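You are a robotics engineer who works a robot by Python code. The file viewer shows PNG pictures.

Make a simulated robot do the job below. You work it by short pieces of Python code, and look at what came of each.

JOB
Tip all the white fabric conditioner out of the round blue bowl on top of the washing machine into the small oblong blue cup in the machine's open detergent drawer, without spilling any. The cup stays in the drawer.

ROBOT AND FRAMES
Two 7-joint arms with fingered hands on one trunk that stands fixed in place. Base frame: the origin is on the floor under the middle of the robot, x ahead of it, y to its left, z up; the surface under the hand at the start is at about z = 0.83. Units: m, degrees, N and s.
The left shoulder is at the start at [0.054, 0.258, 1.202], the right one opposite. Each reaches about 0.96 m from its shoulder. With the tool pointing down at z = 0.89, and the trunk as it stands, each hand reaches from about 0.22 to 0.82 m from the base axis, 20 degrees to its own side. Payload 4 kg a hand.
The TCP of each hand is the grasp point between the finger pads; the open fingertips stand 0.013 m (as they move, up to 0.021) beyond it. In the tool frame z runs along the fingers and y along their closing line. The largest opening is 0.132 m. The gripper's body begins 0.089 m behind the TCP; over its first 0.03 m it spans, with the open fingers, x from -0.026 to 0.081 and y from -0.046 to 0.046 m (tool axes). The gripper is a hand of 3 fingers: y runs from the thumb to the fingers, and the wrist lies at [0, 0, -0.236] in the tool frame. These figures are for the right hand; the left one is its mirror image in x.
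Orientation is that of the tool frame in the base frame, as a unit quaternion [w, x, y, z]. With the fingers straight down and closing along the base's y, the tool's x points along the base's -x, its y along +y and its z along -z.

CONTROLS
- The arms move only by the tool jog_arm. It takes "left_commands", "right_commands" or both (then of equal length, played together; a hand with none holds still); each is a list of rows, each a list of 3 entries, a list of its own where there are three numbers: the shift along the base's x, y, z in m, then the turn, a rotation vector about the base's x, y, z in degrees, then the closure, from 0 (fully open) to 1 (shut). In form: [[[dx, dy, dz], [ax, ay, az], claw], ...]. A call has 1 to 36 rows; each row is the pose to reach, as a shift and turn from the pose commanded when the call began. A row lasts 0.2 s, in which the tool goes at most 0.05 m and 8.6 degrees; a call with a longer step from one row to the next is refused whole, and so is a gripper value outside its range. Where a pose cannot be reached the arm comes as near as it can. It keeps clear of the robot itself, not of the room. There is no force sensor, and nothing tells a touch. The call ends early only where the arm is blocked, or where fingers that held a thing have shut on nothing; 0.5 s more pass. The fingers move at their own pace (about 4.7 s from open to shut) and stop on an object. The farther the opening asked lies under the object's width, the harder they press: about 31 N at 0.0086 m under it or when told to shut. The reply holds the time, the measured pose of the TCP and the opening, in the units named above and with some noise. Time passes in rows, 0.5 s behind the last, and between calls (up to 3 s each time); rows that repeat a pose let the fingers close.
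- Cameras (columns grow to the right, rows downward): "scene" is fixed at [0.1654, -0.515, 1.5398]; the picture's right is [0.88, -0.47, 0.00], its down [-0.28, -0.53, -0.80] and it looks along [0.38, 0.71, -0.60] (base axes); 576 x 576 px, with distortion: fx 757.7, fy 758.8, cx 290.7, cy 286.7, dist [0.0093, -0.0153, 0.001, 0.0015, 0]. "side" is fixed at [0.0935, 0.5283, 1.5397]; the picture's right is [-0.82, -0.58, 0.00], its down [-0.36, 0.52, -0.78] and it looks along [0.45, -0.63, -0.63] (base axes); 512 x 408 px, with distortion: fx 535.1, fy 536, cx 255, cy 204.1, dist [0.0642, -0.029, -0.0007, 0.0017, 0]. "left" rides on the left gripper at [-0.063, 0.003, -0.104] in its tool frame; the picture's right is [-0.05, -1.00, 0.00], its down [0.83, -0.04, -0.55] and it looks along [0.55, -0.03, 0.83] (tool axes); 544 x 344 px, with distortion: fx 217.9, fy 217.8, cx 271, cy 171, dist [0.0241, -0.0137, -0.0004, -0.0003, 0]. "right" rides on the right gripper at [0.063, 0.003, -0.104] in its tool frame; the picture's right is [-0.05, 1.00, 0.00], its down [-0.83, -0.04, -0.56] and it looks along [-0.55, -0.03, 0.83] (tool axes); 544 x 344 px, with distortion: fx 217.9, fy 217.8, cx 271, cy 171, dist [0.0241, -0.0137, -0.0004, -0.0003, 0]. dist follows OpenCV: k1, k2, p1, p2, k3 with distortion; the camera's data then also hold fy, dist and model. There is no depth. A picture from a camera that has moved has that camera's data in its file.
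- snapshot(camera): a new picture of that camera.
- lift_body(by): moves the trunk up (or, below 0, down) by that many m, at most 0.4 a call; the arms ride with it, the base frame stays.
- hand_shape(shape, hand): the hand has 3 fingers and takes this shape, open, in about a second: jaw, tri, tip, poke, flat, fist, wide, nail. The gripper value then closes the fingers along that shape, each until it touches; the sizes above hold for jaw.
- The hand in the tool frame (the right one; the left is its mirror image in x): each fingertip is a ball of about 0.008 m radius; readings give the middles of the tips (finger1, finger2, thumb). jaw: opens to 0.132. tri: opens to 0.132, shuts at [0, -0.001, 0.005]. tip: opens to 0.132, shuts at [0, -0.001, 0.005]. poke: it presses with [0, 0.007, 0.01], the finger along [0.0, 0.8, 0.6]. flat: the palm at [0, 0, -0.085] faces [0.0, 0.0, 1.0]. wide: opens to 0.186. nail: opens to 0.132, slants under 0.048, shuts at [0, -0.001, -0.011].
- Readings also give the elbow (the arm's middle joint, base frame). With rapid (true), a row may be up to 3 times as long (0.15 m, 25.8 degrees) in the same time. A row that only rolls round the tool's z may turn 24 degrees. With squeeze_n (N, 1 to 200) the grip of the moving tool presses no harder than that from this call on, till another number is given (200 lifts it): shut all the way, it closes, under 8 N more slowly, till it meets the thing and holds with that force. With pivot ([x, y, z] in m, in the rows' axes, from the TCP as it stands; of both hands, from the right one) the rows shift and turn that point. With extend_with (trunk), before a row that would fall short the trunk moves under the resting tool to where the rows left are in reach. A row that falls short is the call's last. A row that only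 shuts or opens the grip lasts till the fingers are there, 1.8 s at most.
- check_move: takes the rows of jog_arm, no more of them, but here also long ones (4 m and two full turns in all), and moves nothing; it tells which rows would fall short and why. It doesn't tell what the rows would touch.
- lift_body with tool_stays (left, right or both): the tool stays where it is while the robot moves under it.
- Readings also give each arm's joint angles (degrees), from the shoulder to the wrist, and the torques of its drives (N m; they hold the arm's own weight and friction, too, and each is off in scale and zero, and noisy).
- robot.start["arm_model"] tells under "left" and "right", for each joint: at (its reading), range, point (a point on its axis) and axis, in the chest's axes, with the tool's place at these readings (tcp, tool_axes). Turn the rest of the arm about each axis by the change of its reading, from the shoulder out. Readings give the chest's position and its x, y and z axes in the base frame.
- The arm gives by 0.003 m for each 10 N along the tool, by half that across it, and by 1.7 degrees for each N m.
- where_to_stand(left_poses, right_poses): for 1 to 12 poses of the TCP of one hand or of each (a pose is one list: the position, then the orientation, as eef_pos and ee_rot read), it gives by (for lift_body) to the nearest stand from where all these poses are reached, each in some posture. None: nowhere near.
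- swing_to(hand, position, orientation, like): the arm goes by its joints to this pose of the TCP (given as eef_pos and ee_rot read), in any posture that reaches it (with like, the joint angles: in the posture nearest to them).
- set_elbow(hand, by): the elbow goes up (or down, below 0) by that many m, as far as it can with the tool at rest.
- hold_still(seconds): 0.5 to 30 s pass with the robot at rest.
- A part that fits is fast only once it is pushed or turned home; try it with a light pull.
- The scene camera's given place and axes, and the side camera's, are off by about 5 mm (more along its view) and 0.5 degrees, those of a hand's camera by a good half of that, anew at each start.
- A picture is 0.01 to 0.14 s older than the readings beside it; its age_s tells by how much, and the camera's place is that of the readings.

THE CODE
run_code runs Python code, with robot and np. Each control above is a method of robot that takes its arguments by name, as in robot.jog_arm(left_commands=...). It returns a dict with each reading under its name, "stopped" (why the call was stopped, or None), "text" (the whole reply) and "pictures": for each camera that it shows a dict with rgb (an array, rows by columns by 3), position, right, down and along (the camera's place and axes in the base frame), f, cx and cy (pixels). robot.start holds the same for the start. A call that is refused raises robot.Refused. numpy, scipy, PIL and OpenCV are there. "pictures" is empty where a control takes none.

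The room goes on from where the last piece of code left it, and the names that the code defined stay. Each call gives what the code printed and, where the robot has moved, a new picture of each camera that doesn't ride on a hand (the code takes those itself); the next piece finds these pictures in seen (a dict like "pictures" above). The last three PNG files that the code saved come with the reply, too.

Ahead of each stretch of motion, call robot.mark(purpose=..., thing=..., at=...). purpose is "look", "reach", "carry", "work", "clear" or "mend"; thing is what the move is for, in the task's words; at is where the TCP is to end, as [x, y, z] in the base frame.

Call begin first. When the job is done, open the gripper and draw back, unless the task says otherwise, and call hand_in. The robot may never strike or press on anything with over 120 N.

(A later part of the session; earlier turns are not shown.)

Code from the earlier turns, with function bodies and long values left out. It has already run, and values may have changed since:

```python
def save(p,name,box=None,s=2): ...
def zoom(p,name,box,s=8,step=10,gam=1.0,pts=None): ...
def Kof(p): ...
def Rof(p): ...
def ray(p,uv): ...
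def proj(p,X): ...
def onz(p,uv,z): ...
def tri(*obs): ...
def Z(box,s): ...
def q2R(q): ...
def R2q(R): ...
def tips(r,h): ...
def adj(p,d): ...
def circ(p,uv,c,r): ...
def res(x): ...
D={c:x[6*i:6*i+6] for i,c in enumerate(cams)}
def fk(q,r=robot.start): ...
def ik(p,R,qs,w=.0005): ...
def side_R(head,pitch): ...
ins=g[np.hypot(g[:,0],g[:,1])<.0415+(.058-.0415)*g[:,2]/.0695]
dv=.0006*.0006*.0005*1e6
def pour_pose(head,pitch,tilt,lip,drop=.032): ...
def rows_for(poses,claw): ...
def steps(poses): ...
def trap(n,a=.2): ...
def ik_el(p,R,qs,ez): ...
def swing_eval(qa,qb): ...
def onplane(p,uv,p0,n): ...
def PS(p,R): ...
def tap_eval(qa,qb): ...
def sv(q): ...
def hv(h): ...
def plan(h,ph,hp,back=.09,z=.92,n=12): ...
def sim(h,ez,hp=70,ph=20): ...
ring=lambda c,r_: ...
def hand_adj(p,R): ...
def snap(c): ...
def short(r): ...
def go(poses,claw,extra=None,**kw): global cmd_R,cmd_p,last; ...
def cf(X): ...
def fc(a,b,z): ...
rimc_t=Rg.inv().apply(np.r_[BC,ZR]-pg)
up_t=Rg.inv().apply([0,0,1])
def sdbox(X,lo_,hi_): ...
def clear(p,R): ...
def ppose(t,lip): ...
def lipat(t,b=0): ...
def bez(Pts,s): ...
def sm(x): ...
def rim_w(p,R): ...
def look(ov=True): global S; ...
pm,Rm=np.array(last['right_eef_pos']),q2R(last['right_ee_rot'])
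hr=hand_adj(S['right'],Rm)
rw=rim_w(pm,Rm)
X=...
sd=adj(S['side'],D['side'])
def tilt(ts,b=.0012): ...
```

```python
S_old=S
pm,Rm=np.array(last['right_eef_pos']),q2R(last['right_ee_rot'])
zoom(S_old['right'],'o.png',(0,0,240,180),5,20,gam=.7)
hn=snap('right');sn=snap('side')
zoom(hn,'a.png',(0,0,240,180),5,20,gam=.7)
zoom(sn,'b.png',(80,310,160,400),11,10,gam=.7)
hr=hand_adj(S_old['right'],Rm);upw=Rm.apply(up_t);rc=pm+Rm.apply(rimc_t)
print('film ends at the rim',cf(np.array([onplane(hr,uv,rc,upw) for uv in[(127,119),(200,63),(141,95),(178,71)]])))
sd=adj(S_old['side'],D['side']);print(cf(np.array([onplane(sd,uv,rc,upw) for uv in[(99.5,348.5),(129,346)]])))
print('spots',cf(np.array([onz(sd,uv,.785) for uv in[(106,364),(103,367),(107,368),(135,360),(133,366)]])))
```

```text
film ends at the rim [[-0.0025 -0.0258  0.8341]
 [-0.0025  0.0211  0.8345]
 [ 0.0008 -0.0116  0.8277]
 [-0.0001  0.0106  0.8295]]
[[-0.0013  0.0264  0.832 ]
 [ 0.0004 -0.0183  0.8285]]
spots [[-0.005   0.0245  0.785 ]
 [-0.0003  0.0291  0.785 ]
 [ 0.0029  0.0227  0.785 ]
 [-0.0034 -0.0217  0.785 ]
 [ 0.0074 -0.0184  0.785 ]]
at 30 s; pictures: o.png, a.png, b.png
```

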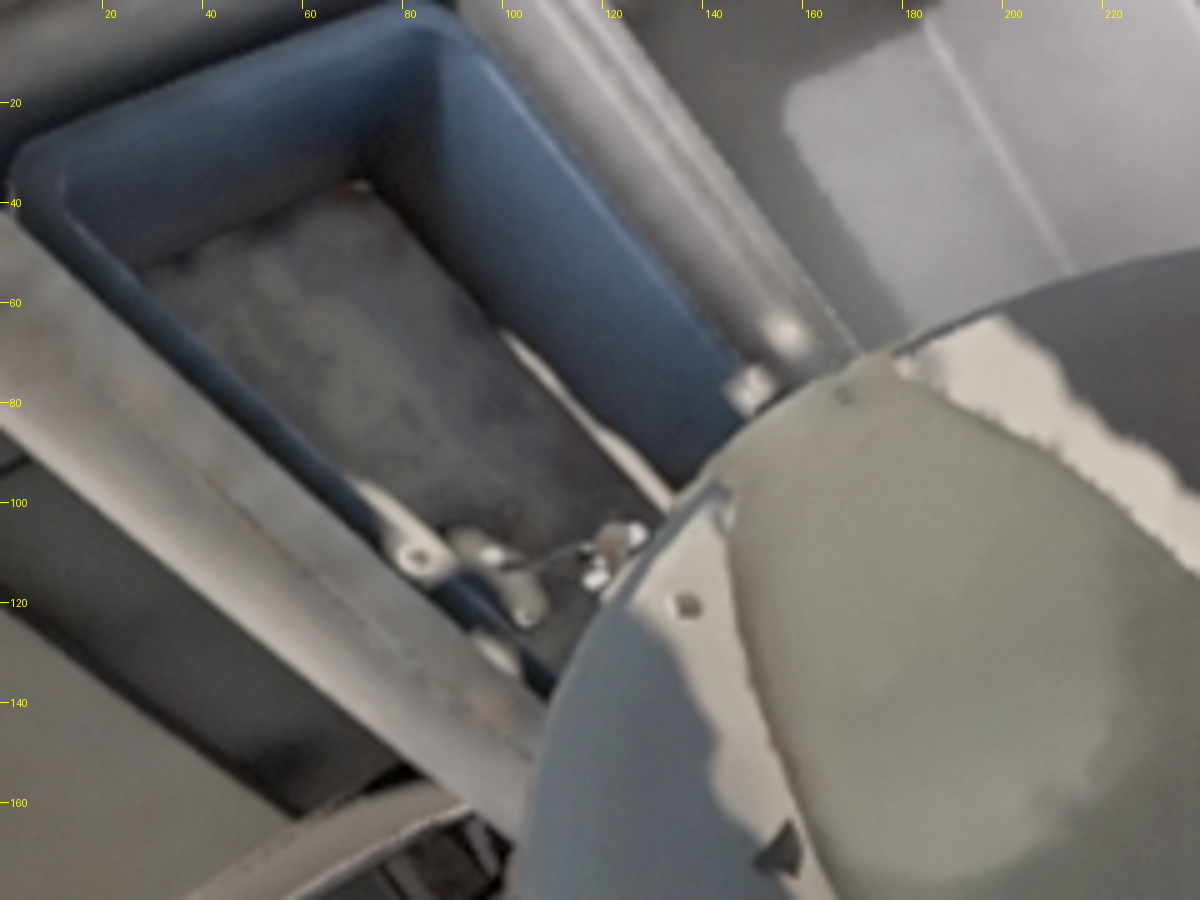

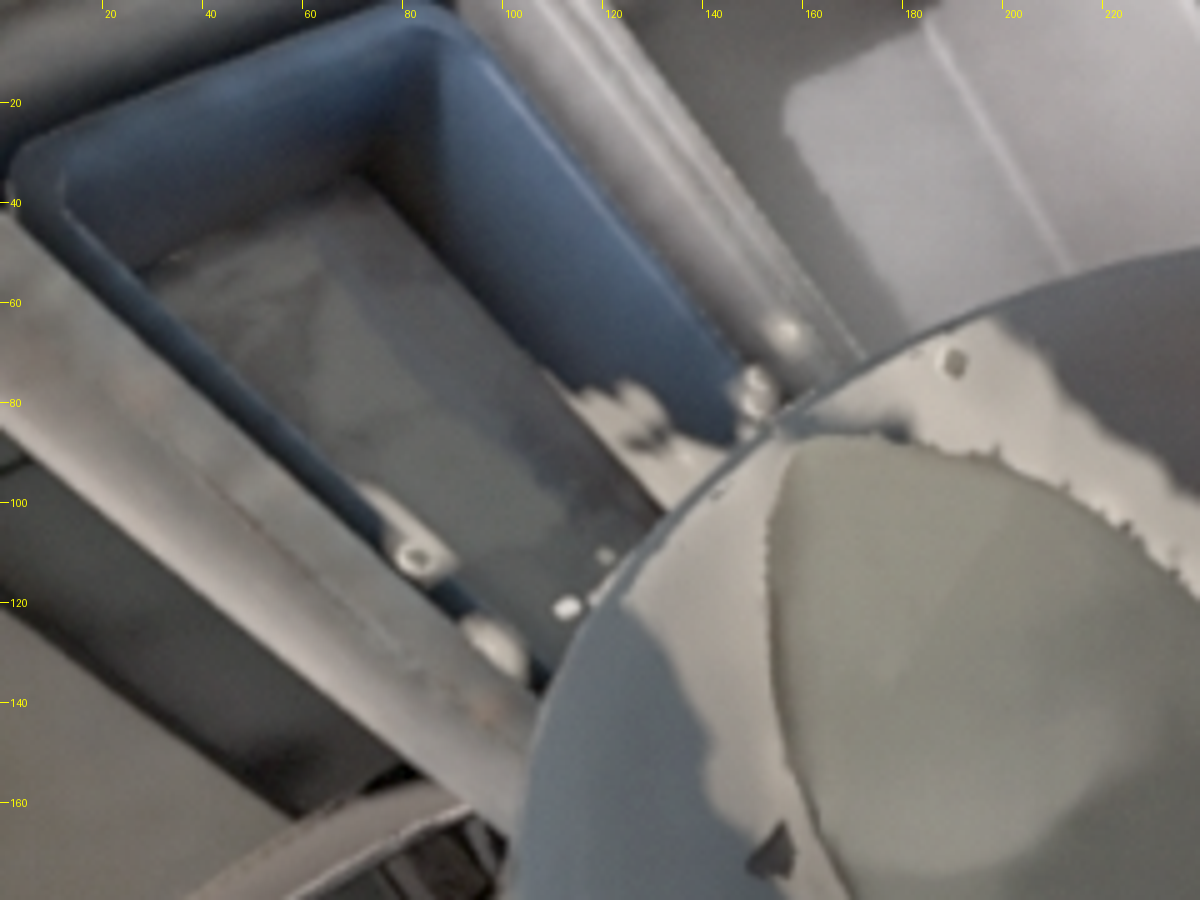

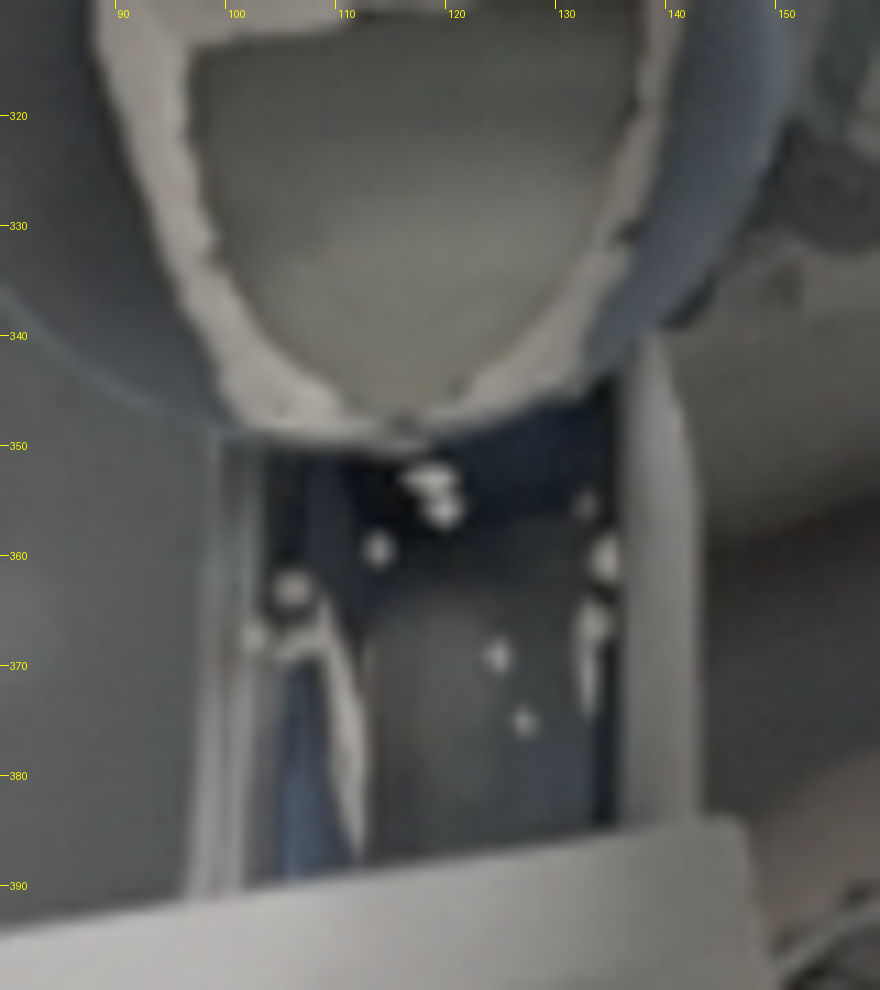

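```python
def held(t):
    a=np.radians(t);return ((-(ins[:,0]-.058)*np.sin(a)+(ins[:,2]-.0695)*np.cos(a))<0).sum()*dv
tg=np.arange(55,80,1.);Vg=np.array([held(t) for t in tg]);dV=-np.gradient(Vg)
def sched(t,n,Q,mx):
    o=[]
    for i in range(n):
        t+=min(mx,Q/max(np.interp(t-2,tg,dV),1e-3))*.2;o.append(t)
    return o
LZ=[.885,.862,.841,.833,.827,.821,.817,.812,.810,.810]
ts=sched(63.1,36,1.7,2);print(ts[-1])
r=tilt(ts,.0008)
def look2():
    global S
    S={c:snap(c) for c in('right','side','left')}
    zoom(S['right'],'a.png',(0,0,400,300),3,50,gam=.7);zoom(S['side'],'b.png',(60,270,170,400),7,20,gam=.7);zoom(S['left'],'c.png',(280,10,400,115),7,20,gam=.7)
look2()
```

```text
67.22386532304758
{'Bmach': 8, 'Bdrw': 15, 'Bfront': 54, 'Broll': 83, 'Bdry': 17, 'Hmach': 46, 'Hdrw': 7, 'Hfront': 70, 'Hroll': 93, 'Hdry': 26}
None {'clock': 37.8, 'right_eef_pos': [0.6126, 0.1978, 0.8606], 'right_ee_rot': [0.158, 0.496, 0.724, 0.453], 'right_finger_gap': 0.0965, 'right_fingertips': [[0.0122, 0.0574, 0.0051], [-0.0116, 0.0534, 0.0049], [0.0002, -0.0586, 0.0032]], 'right_joint angles': [42.3, 2.3, -69.1, 87.4, -3.6, -51.4, 59.7], 'right_elbow': [0.2588, -0.2415, 0.9281]}
err [-0.     -0.0004  0.0014] [0.3277 0.0907 0.1665]
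at 39 s; pictures: scene, side, a.png, b.png, c.png
```

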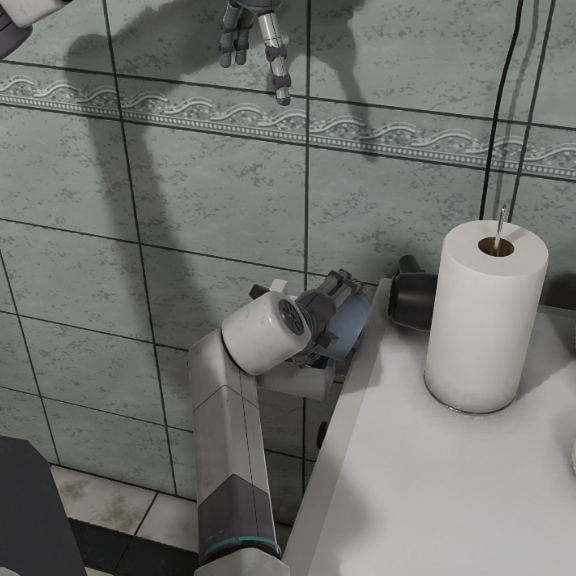

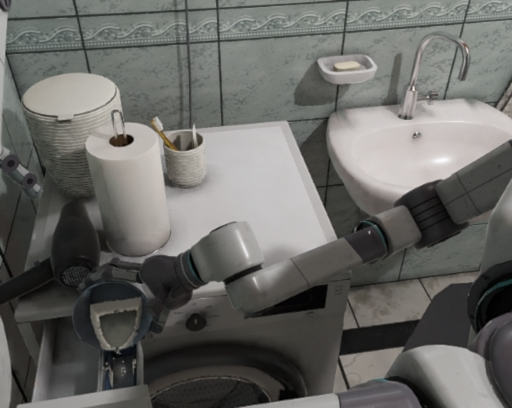

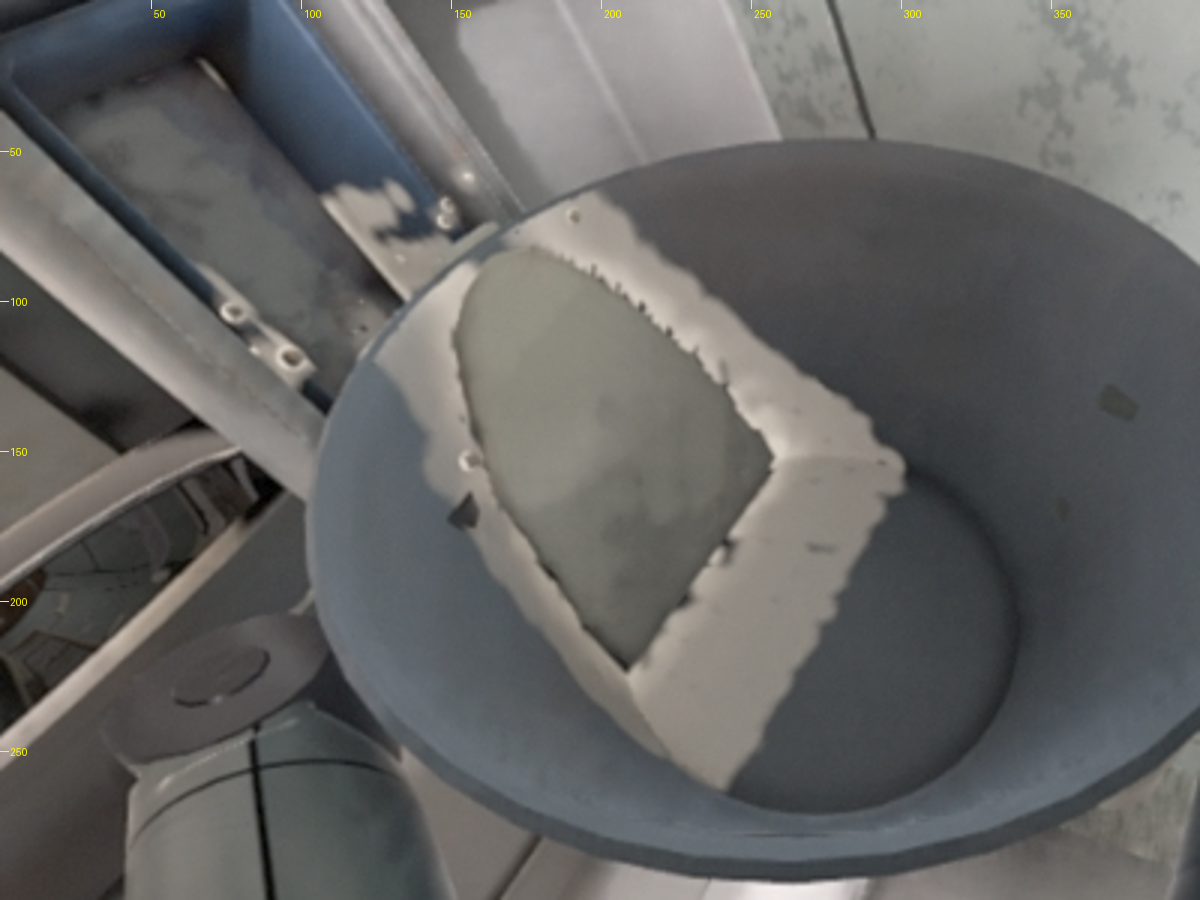

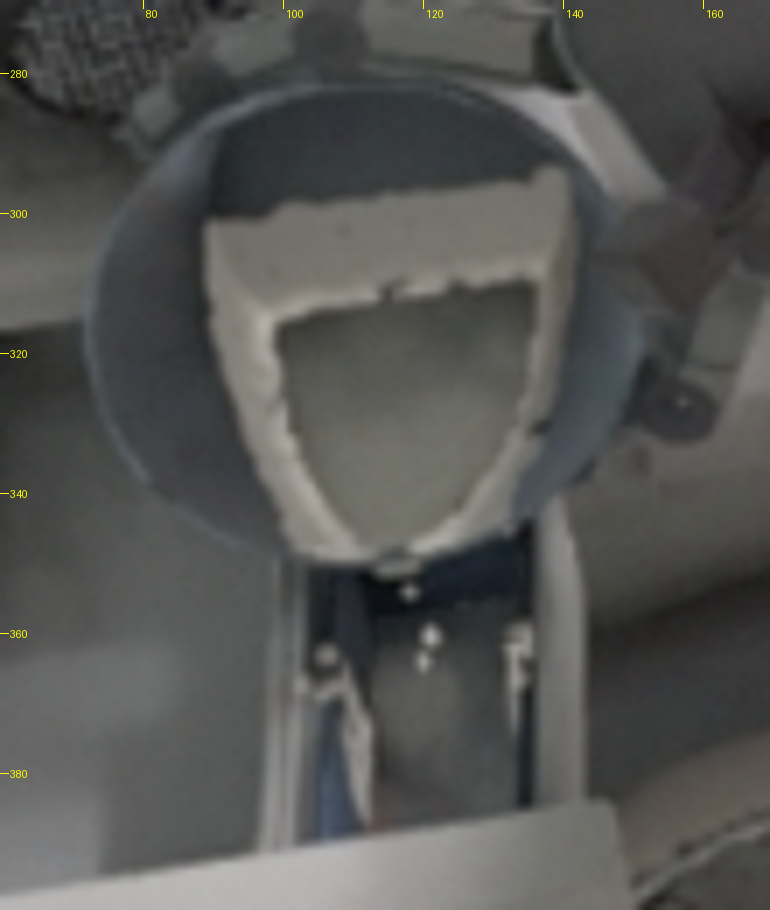

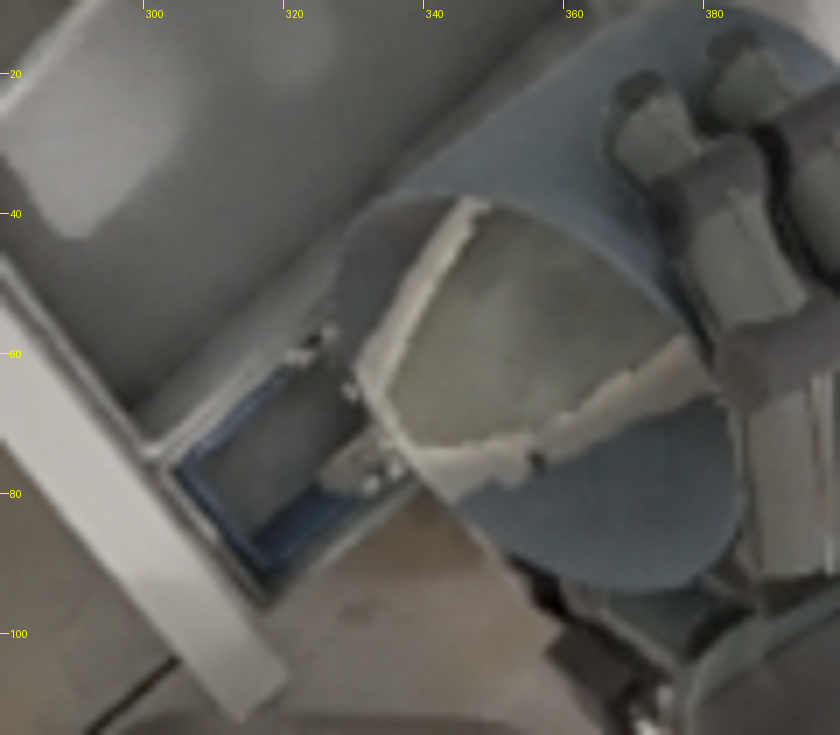

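```python
ts=sched(ts[-1],36,1.6,2);print(ts[-1])
r=tilt(ts,.0018)
look2()
```

```text
72.2992439035298
{'Bmach': 8, 'Bdrw': 16, 'Bfront': 54, 'Broll': 86, 'Bdry': 20, 'Hmach': 44, 'Hdrw': 6, 'Hfront': 71, 'Hroll': 99, 'Hdry': 30}
None {'clock': 47.0, 'right_eef_pos': [0.6097, 0.1994, 0.8599], 'right_ee_rot': [0.198, 0.476, 0.734, 0.442], 'right_finger_gap': 0.0964, 'right_fingertips': [[0.0122, 0.0574, 0.0051], [-0.0116, 0.0534, 0.0049], [0.0002, -0.0586, 0.0032]], 'right_joint angles': [42.8, 1.7, -71.3, 86.5, -8.0, -53.1, 59.8], 'right_elbow': [0.2588, -0.2422, 0.9271]}
err [-0.0018 -0.0013 -0.0005] [-0.2123  0.1886  0.1129]
at 48 s; pictures: scene, side, a.png, b.png, c.png
```

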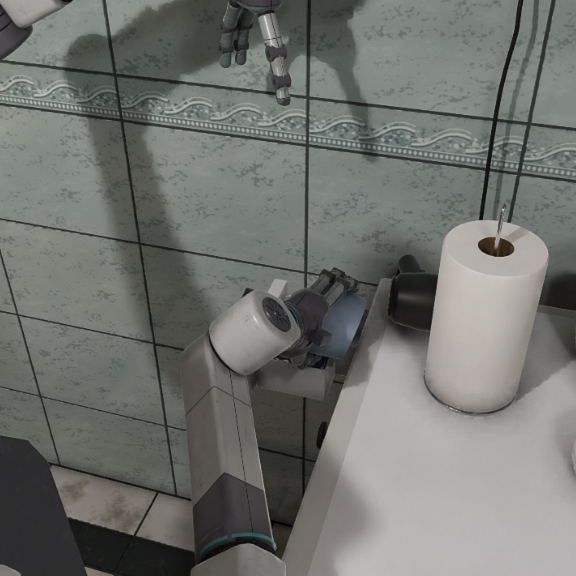

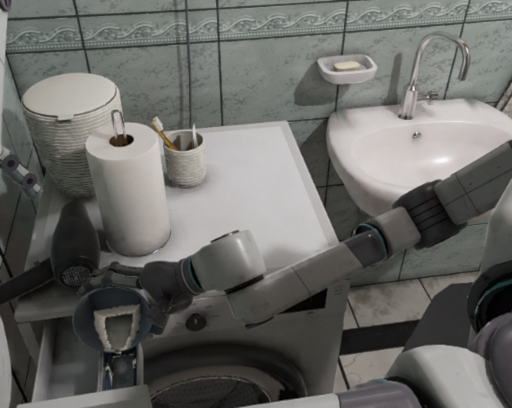

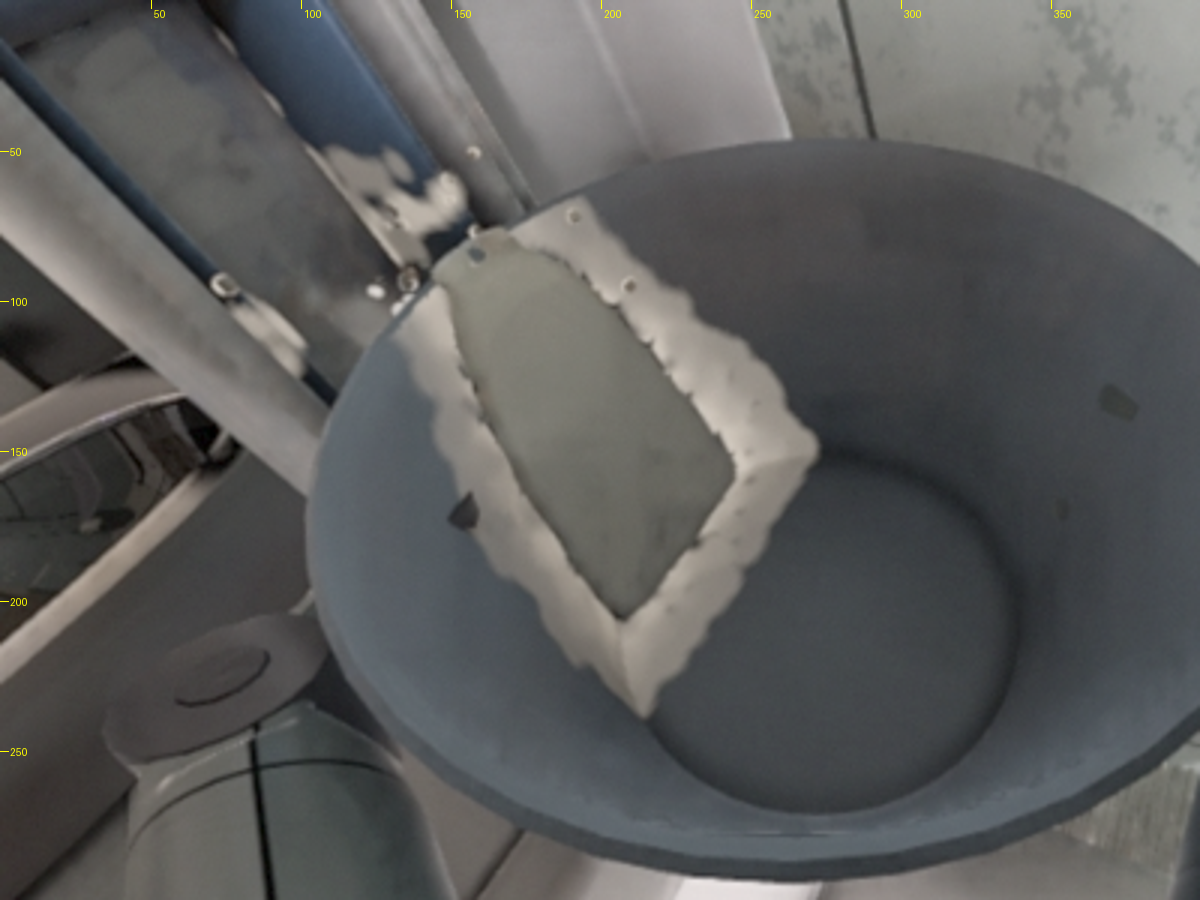

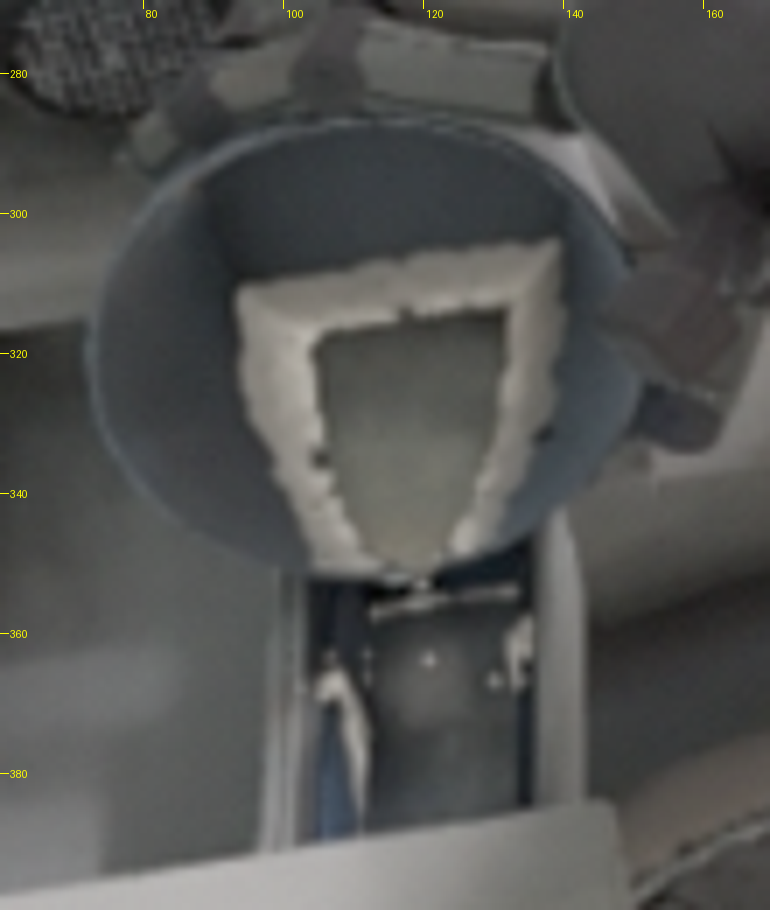

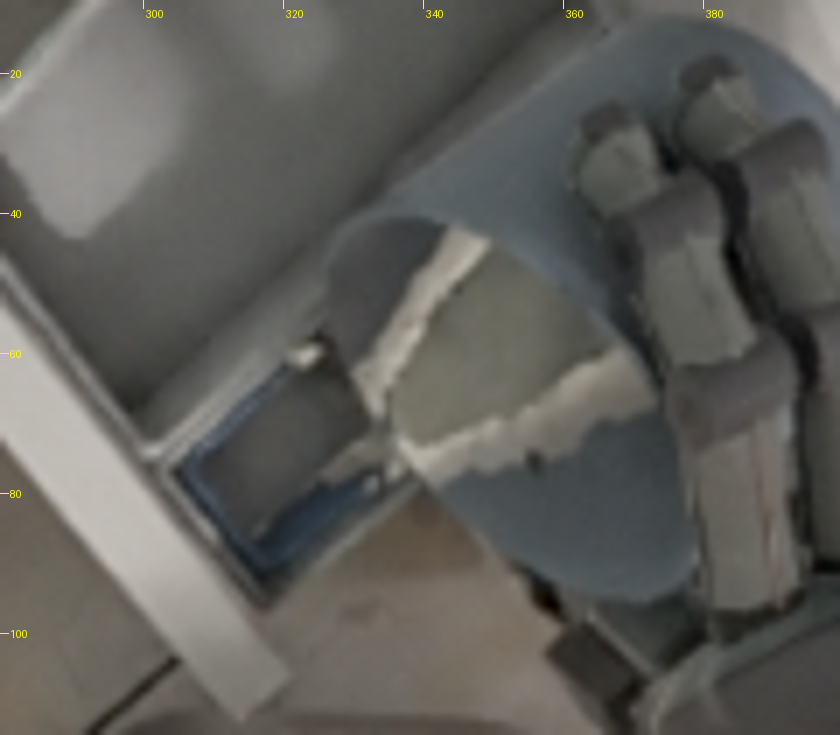

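```python
ts=list(ts[-1]+np.cumsum(np.linspace(1.0,2.4,36))*.2);print(ts[-1])
r=tilt(ts,.0014)
look2()
```

```text
84.53924390352981
{'Bmach': 10, 'Bdrw': 18, 'Bfront': 55, 'Broll': 91, 'Bdry': 26, 'Hmach': 40, 'Hdrw': 6, 'Hfront': 70, 'Hroll': 108, 'Hdry': 37}
None {'clock': 56.1, 'right_eef_pos': [0.6048, 0.2053, 0.8648], 'right_ee_rot': [0.288, 0.425, 0.746, 0.425], 'right_finger_gap': 0.0964, 'right_fingertips': [[0.0122, 0.0574, 0.0051], [-0.0116, 0.0534, 0.0049], [0.0002, -0.0586, 0.0032]], 'right_joint angles': [43.8, 0.5, -75.8, 84.1, -17.8, -56.1, 60.0], 'right_elbow': [0.2598, -0.2323, 0.9321]}
err [-0.0011 -0.0002 -0.0004] [0.1866 0.0131 0.0962]
at 57 s; pictures: scene, side, a.png, b.png, c.png
```

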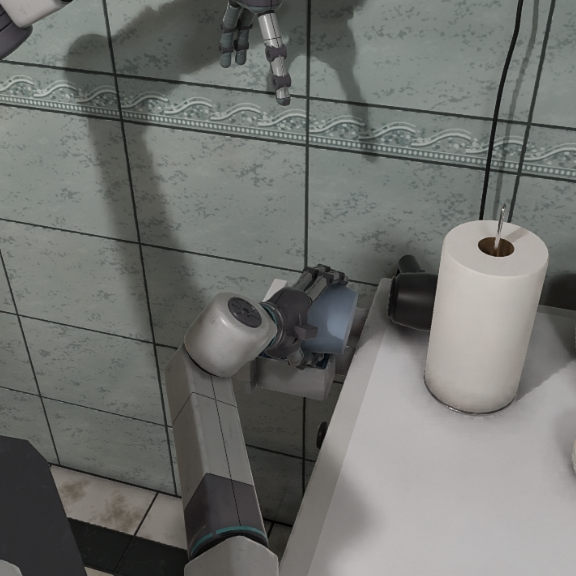

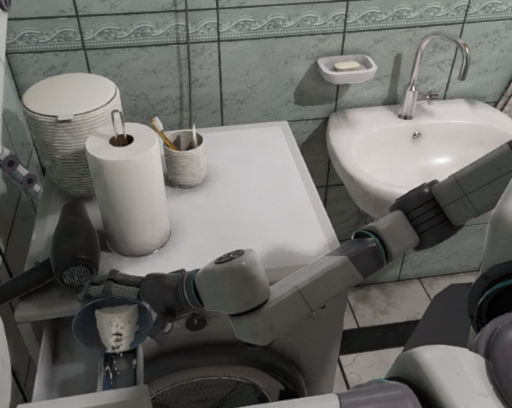

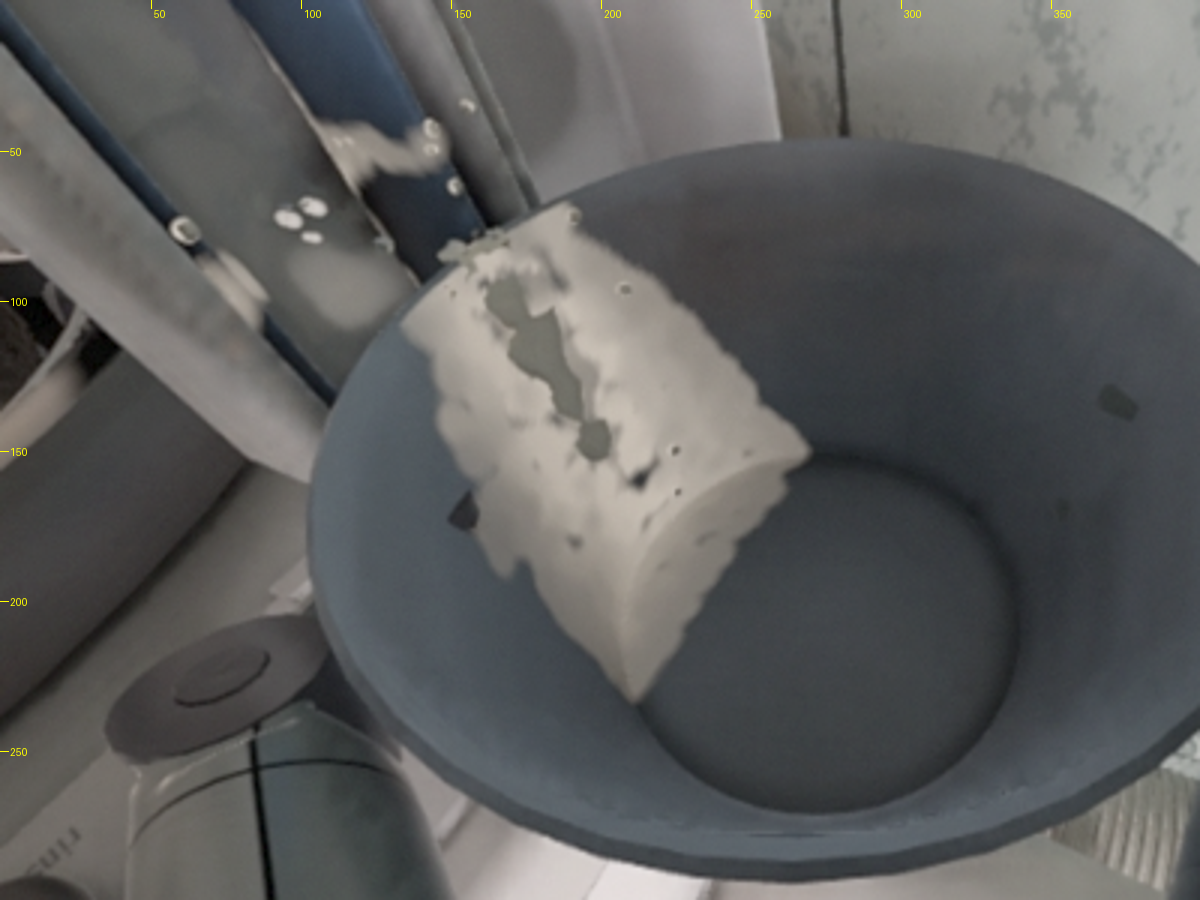

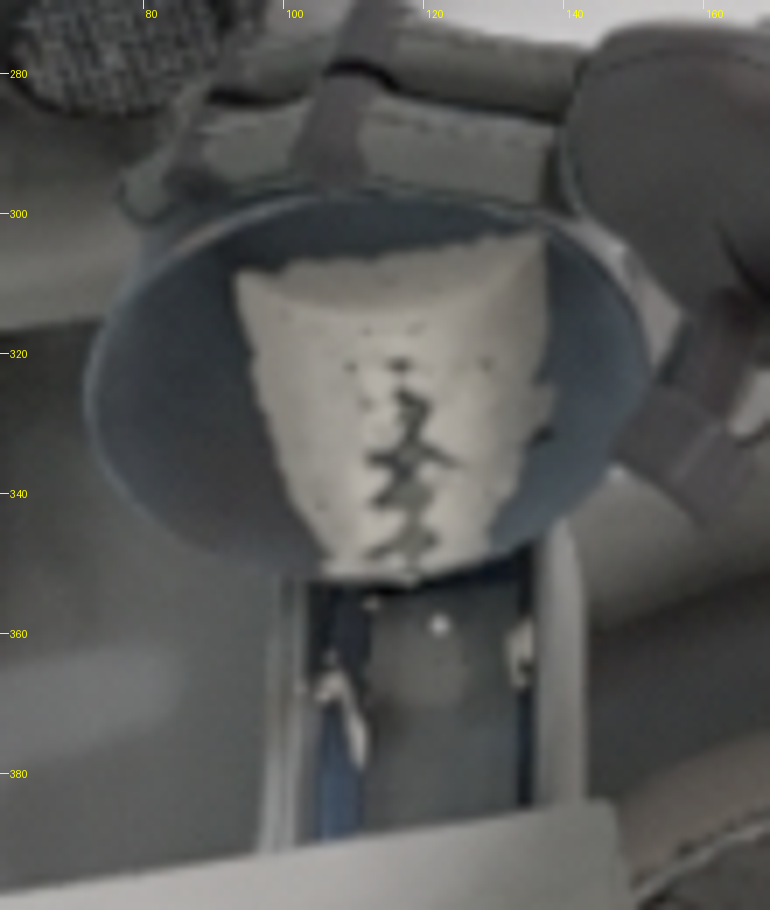

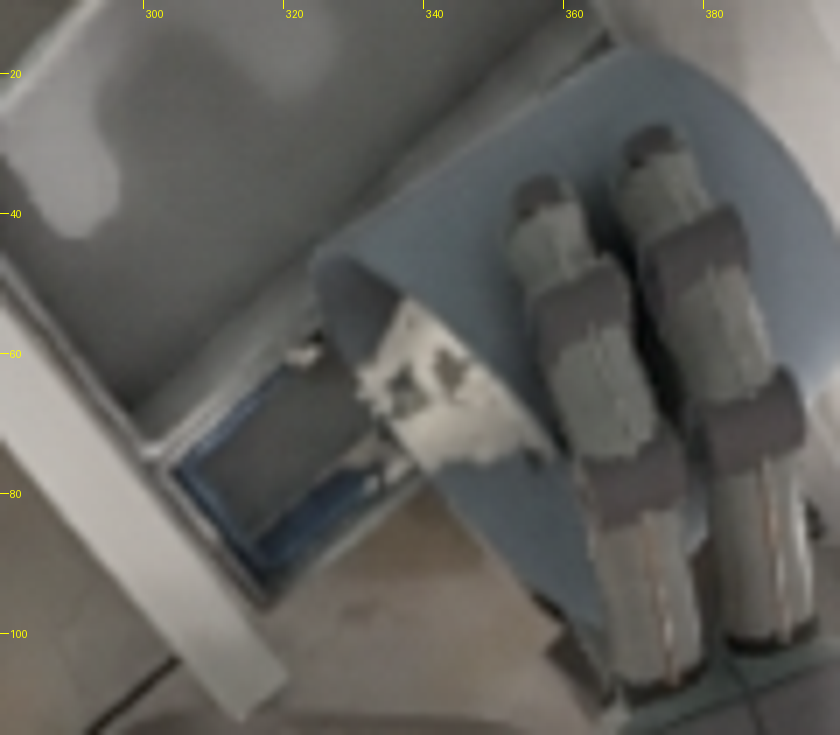

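```python
LZ=[.885,.862,.841,.833,.827,.821,.817,.812,.809,.803];LA=[.024,.016,.008,.005,.004,.002,.001,-.002,-.004,-.008]
ts=list(ts[-1]+(112-ts[-1])*trap(24,.45))
ck=robot.check_move(right_commands=rows_for([ppose(t,lipat(t,.0014)) for t in ts],1))['text'];print(ck)
if 'every row' in ck:
    r=tilt(ts,.0014)
    robot.hold_still(seconds=2)
look2()
```

```text
every row is in reach
right fingertips at the last pose, as now bent (base frame): [[0.593, 0.266, 0.909], [0.602, 0.245, 0.918], [0.586, 0.19, 0.821]]
{'Bmach': 13, 'Bdrw': 11, 'Bfront': 56, 'Broll': 105, 'Bdry': 41, 'Hmach': 39, 'Hdrw': 9, 'Hfront': 36, 'Hroll': 127, 'Hdry': 54}
None {'clock': 64.1, 'right_eef_pos': [0.5893, 0.2237, 0.8715], 'right_ee_rot': [0.477, 0.294, 0.745, 0.361], 'right_finger_gap': 0.0964, 'right_fingertips': [[0.0122, 0.0574, 0.0051], [-0.0116, 0.0534, 0.0049], [0.0002, -0.0586, 0.0032]], 'right_joint angles': [46.9, -4.0, -86.6, 75.3, -35.9, -64.2, 57.9], 'right_elbow': [0.2679, -0.2017, 0.9438]}
err [0.0011 0.0009 0.0016] [ 0.1803  0.0788 -0.027 ]
at 66 s; pictures: scene, side, a.png, b.png, c.png
```

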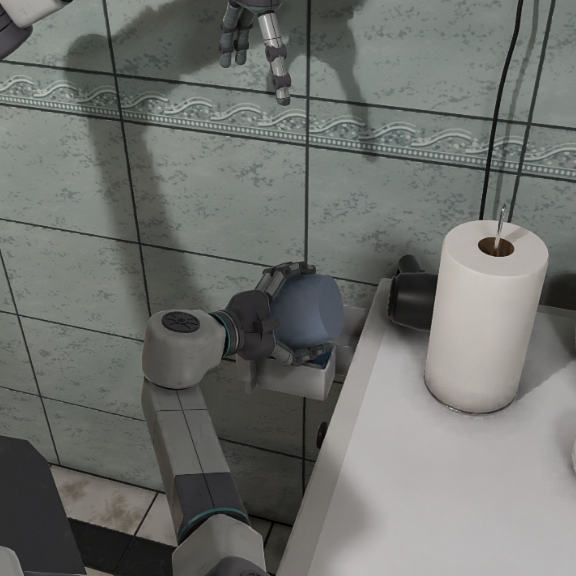

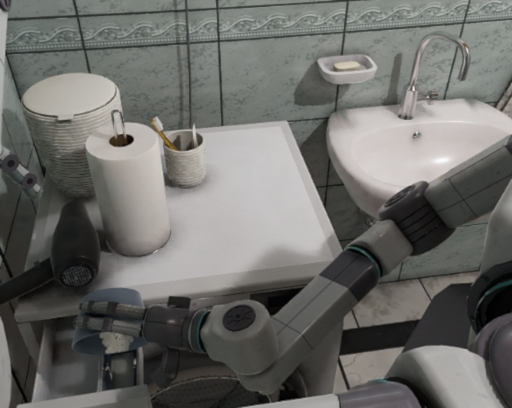

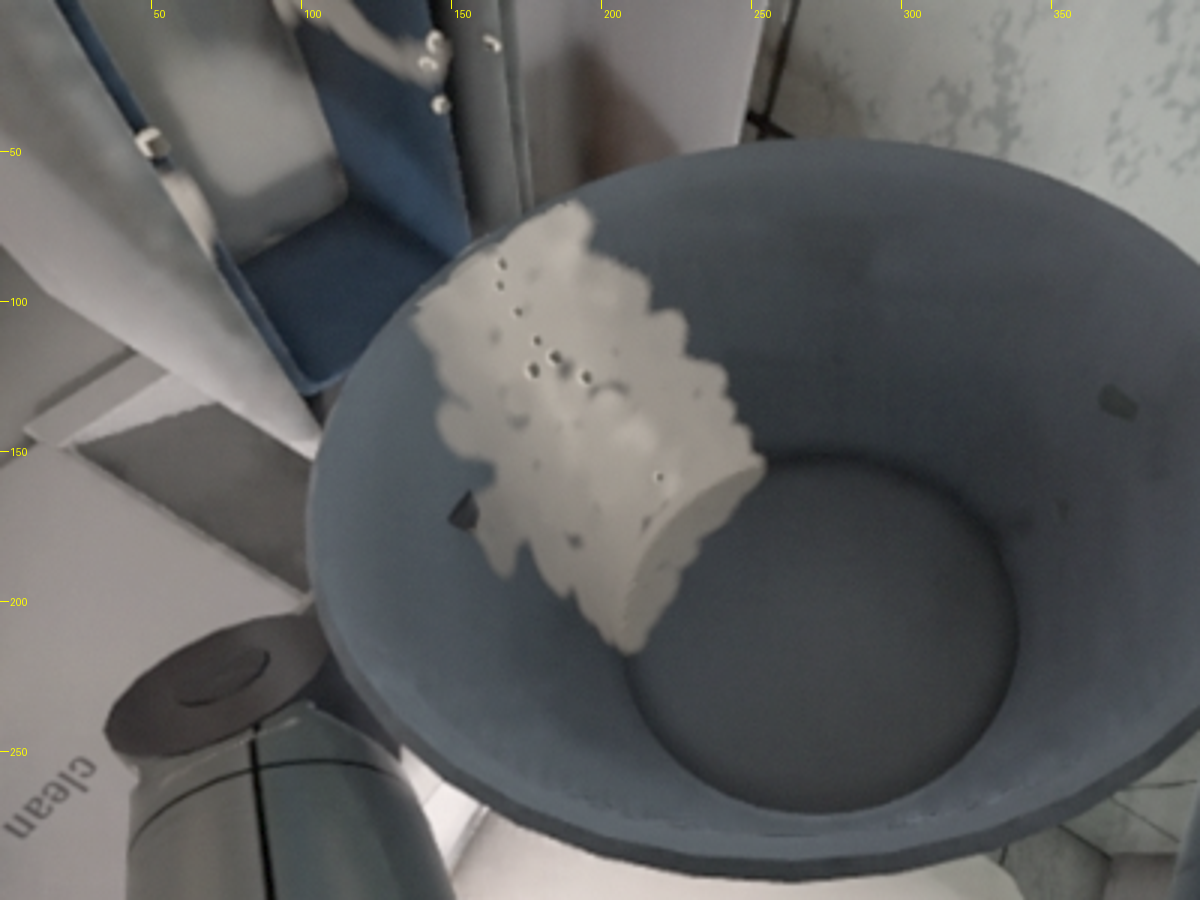

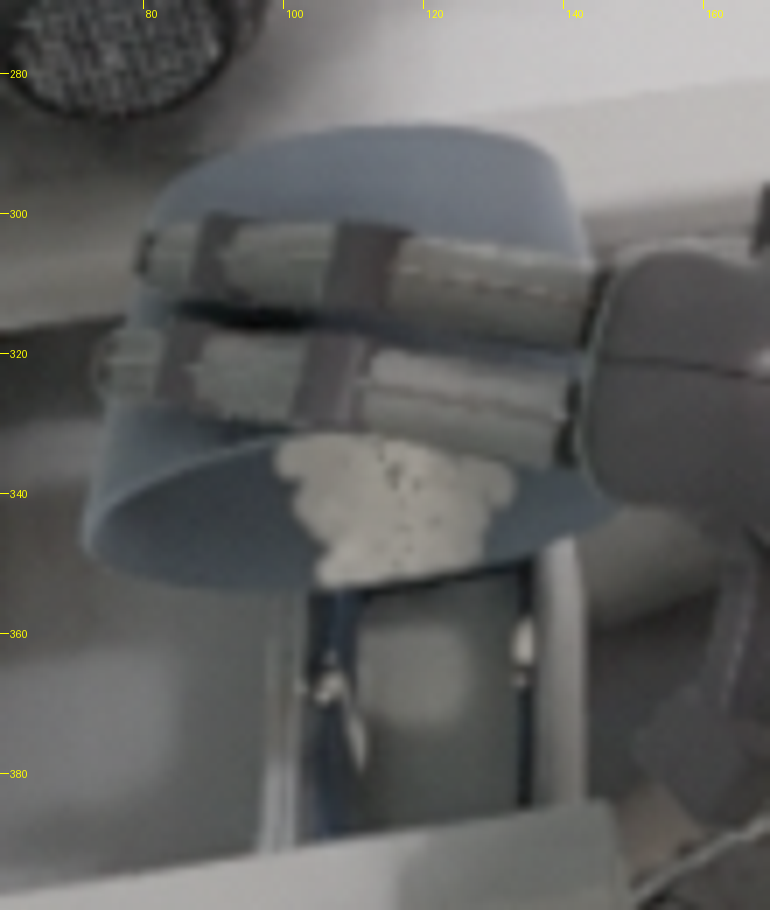

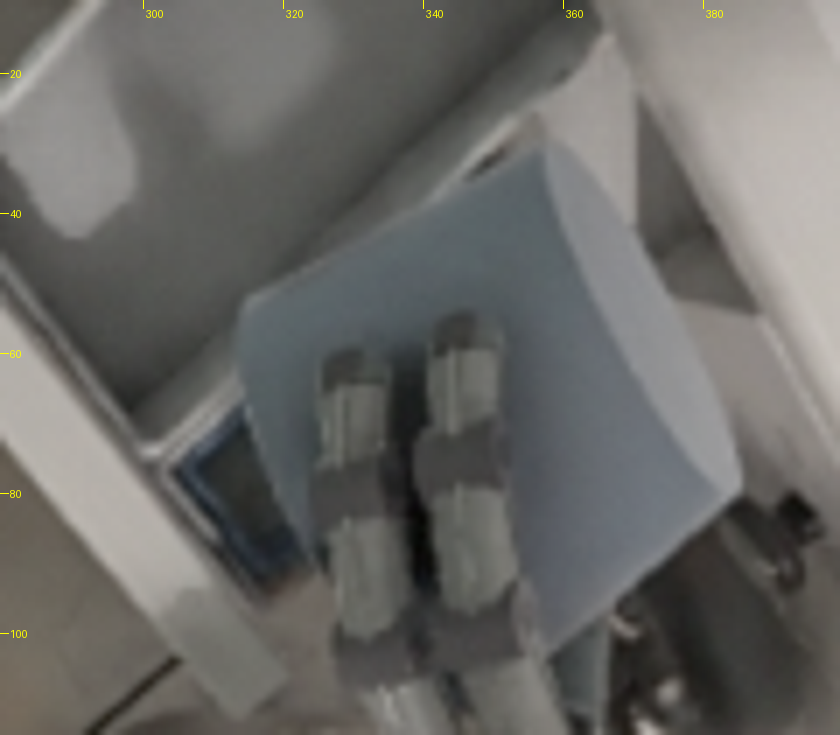

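```python
hn=snap('right');zoom(hn,'a.png',(0,0,400,300),3,50,gam=.7)
for t in(120,130,140,150):print(t,clear(*ppose(t,fc(-.014,.0014,.804))))
print(robot.check_move(right_commands=rows_for([ppose(t,fc(-.014,.0014,.804)) for t in(120,130,140,150)],1))['text'])
```

```text
120 {'Bmach': 30, 'Bdrw': 11, 'Bfront': 57, 'Broll': 122, 'Bdry': 57, 'Hmach': 36, 'Hdrw': 23, 'Hfront': 24, 'Hroll': 135, 'Hdry': 85}
130 {'Bmach': 42, 'Bdrw': 11, 'Bfront': 49, 'Broll': 132, 'Bdry': 66, 'Hmach': 40, 'Hdrw': 26, 'Hfront': 11, 'Hroll': 139, 'Hdry': 87}
140 {'Bmach': 53, 'Bdrw': 11, 'Bfront': 40, 'Broll': 142, 'Bdry': 76, 'Hmach': 45, 'Hdrw': 28, 'Hfront': 5, 'Hroll': 144, 'Hdry': 90}
150 {'Bmach': 62, 'Bdrw': 11, 'Bfront': 29, 'Broll': 153, 'Bdry': 87, 'Hmach': 50, 'Hdrw': 29, 'Hfront': 5, 'Hroll': 149, 'Hdry': 94}
every row is in reach
right fingertips at the last pose, as now bent (base frame): [[0.554, 0.304, 0.877], [0.556, 0.29, 0.897], [0.579, 0.198, 0.837]]
at 66 s; pictures: scene, side, a.png
```

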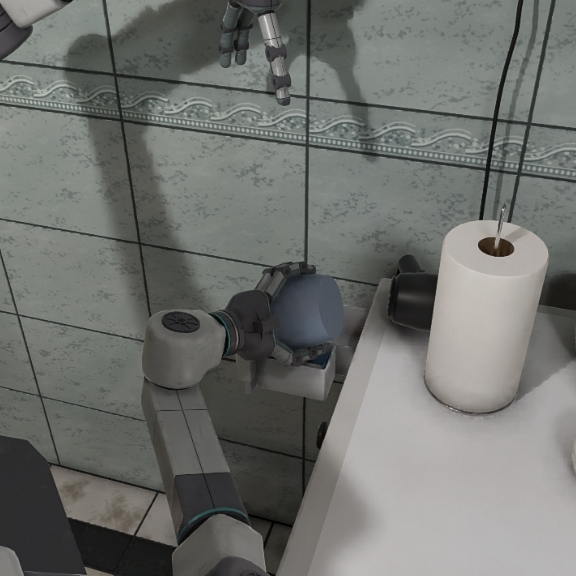

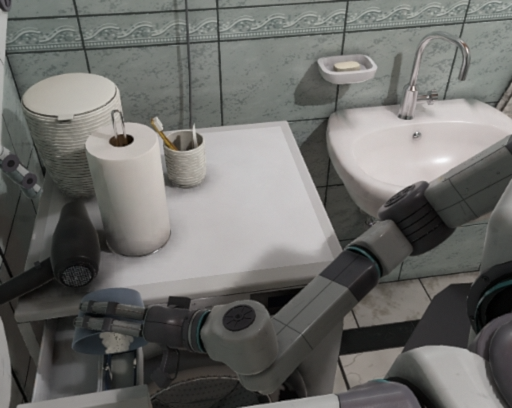

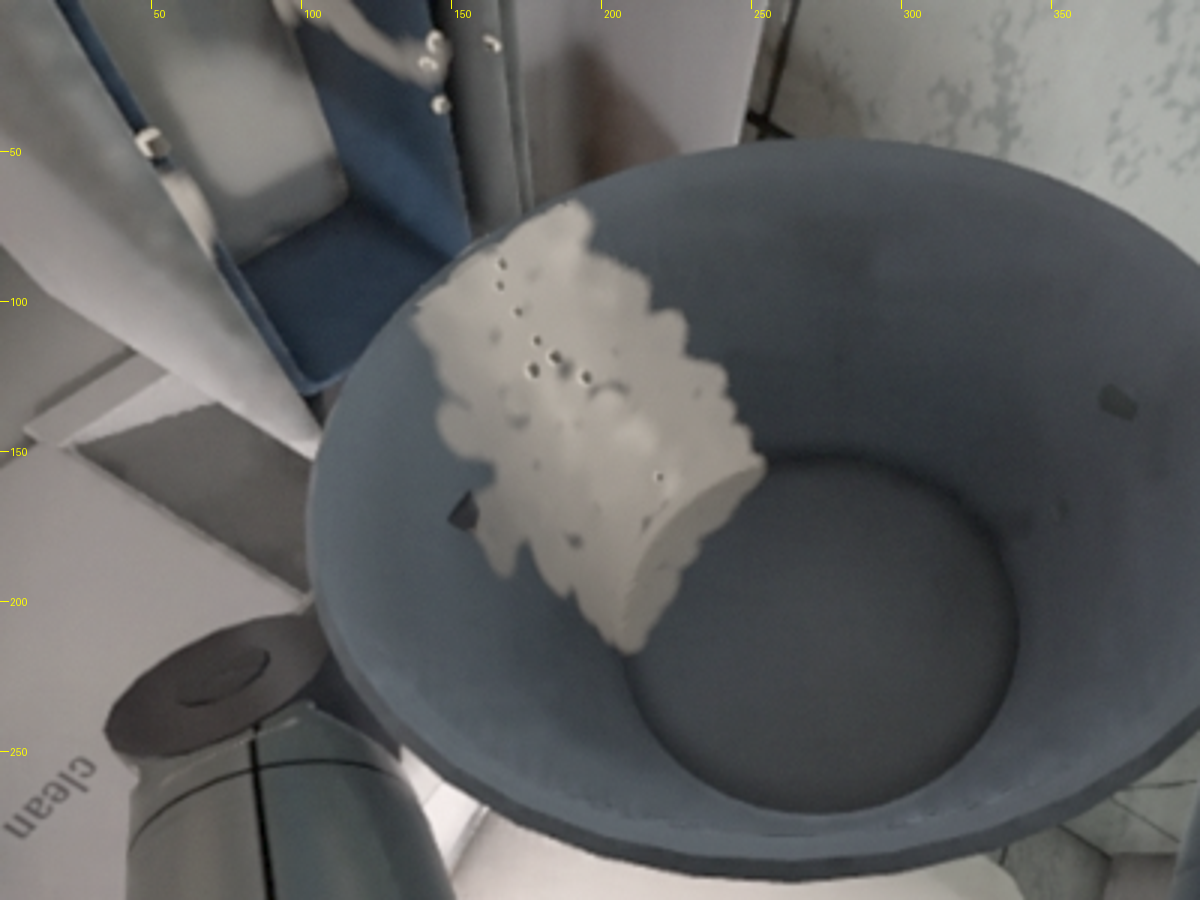

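```python
l0=lipat(112,.0014);l1=fc(-.012,.0014,.808)
poses=[ppose(112+15*s,l0+(l1-l0)*s) for s in trap(7,.4)]
robot.mark(purpose='work',thing='white fabric conditioner into the small oblong blue cup',at=[float(a) for a in poses[-1][0]])
r=go(poses,1.0)
robot.hold_still(seconds=6)
hn=snap('right');zoom(hn,'a.png',(0,0,400,300),3,50,gam=.7)
```

```text
None {'clock': 68.1, 'right_eef_pos': [0.5795, 0.2308, 0.8756], 'right_ee_rot': [0.57, 0.214, 0.727, 0.317], 'right_finger_gap': 0.0964, 'right_fingertips': [[0.0122, 0.0574, 0.0051], [-0.0116, 0.0534, 0.0049], [0.0002, -0.0586, 0.0032]], 'right_joint angles': [48.3, -6.5, -92.0, 69.5, -43.7, -68.3, 54.9], 'right_elbow': [0.2704, -0.186, 0.9473]}
err [ 0.0006 -0.001   0.0011] [ 0.0873  0.0428 -0.0421]
at 74 s; pictures: scene, side, a.png
```

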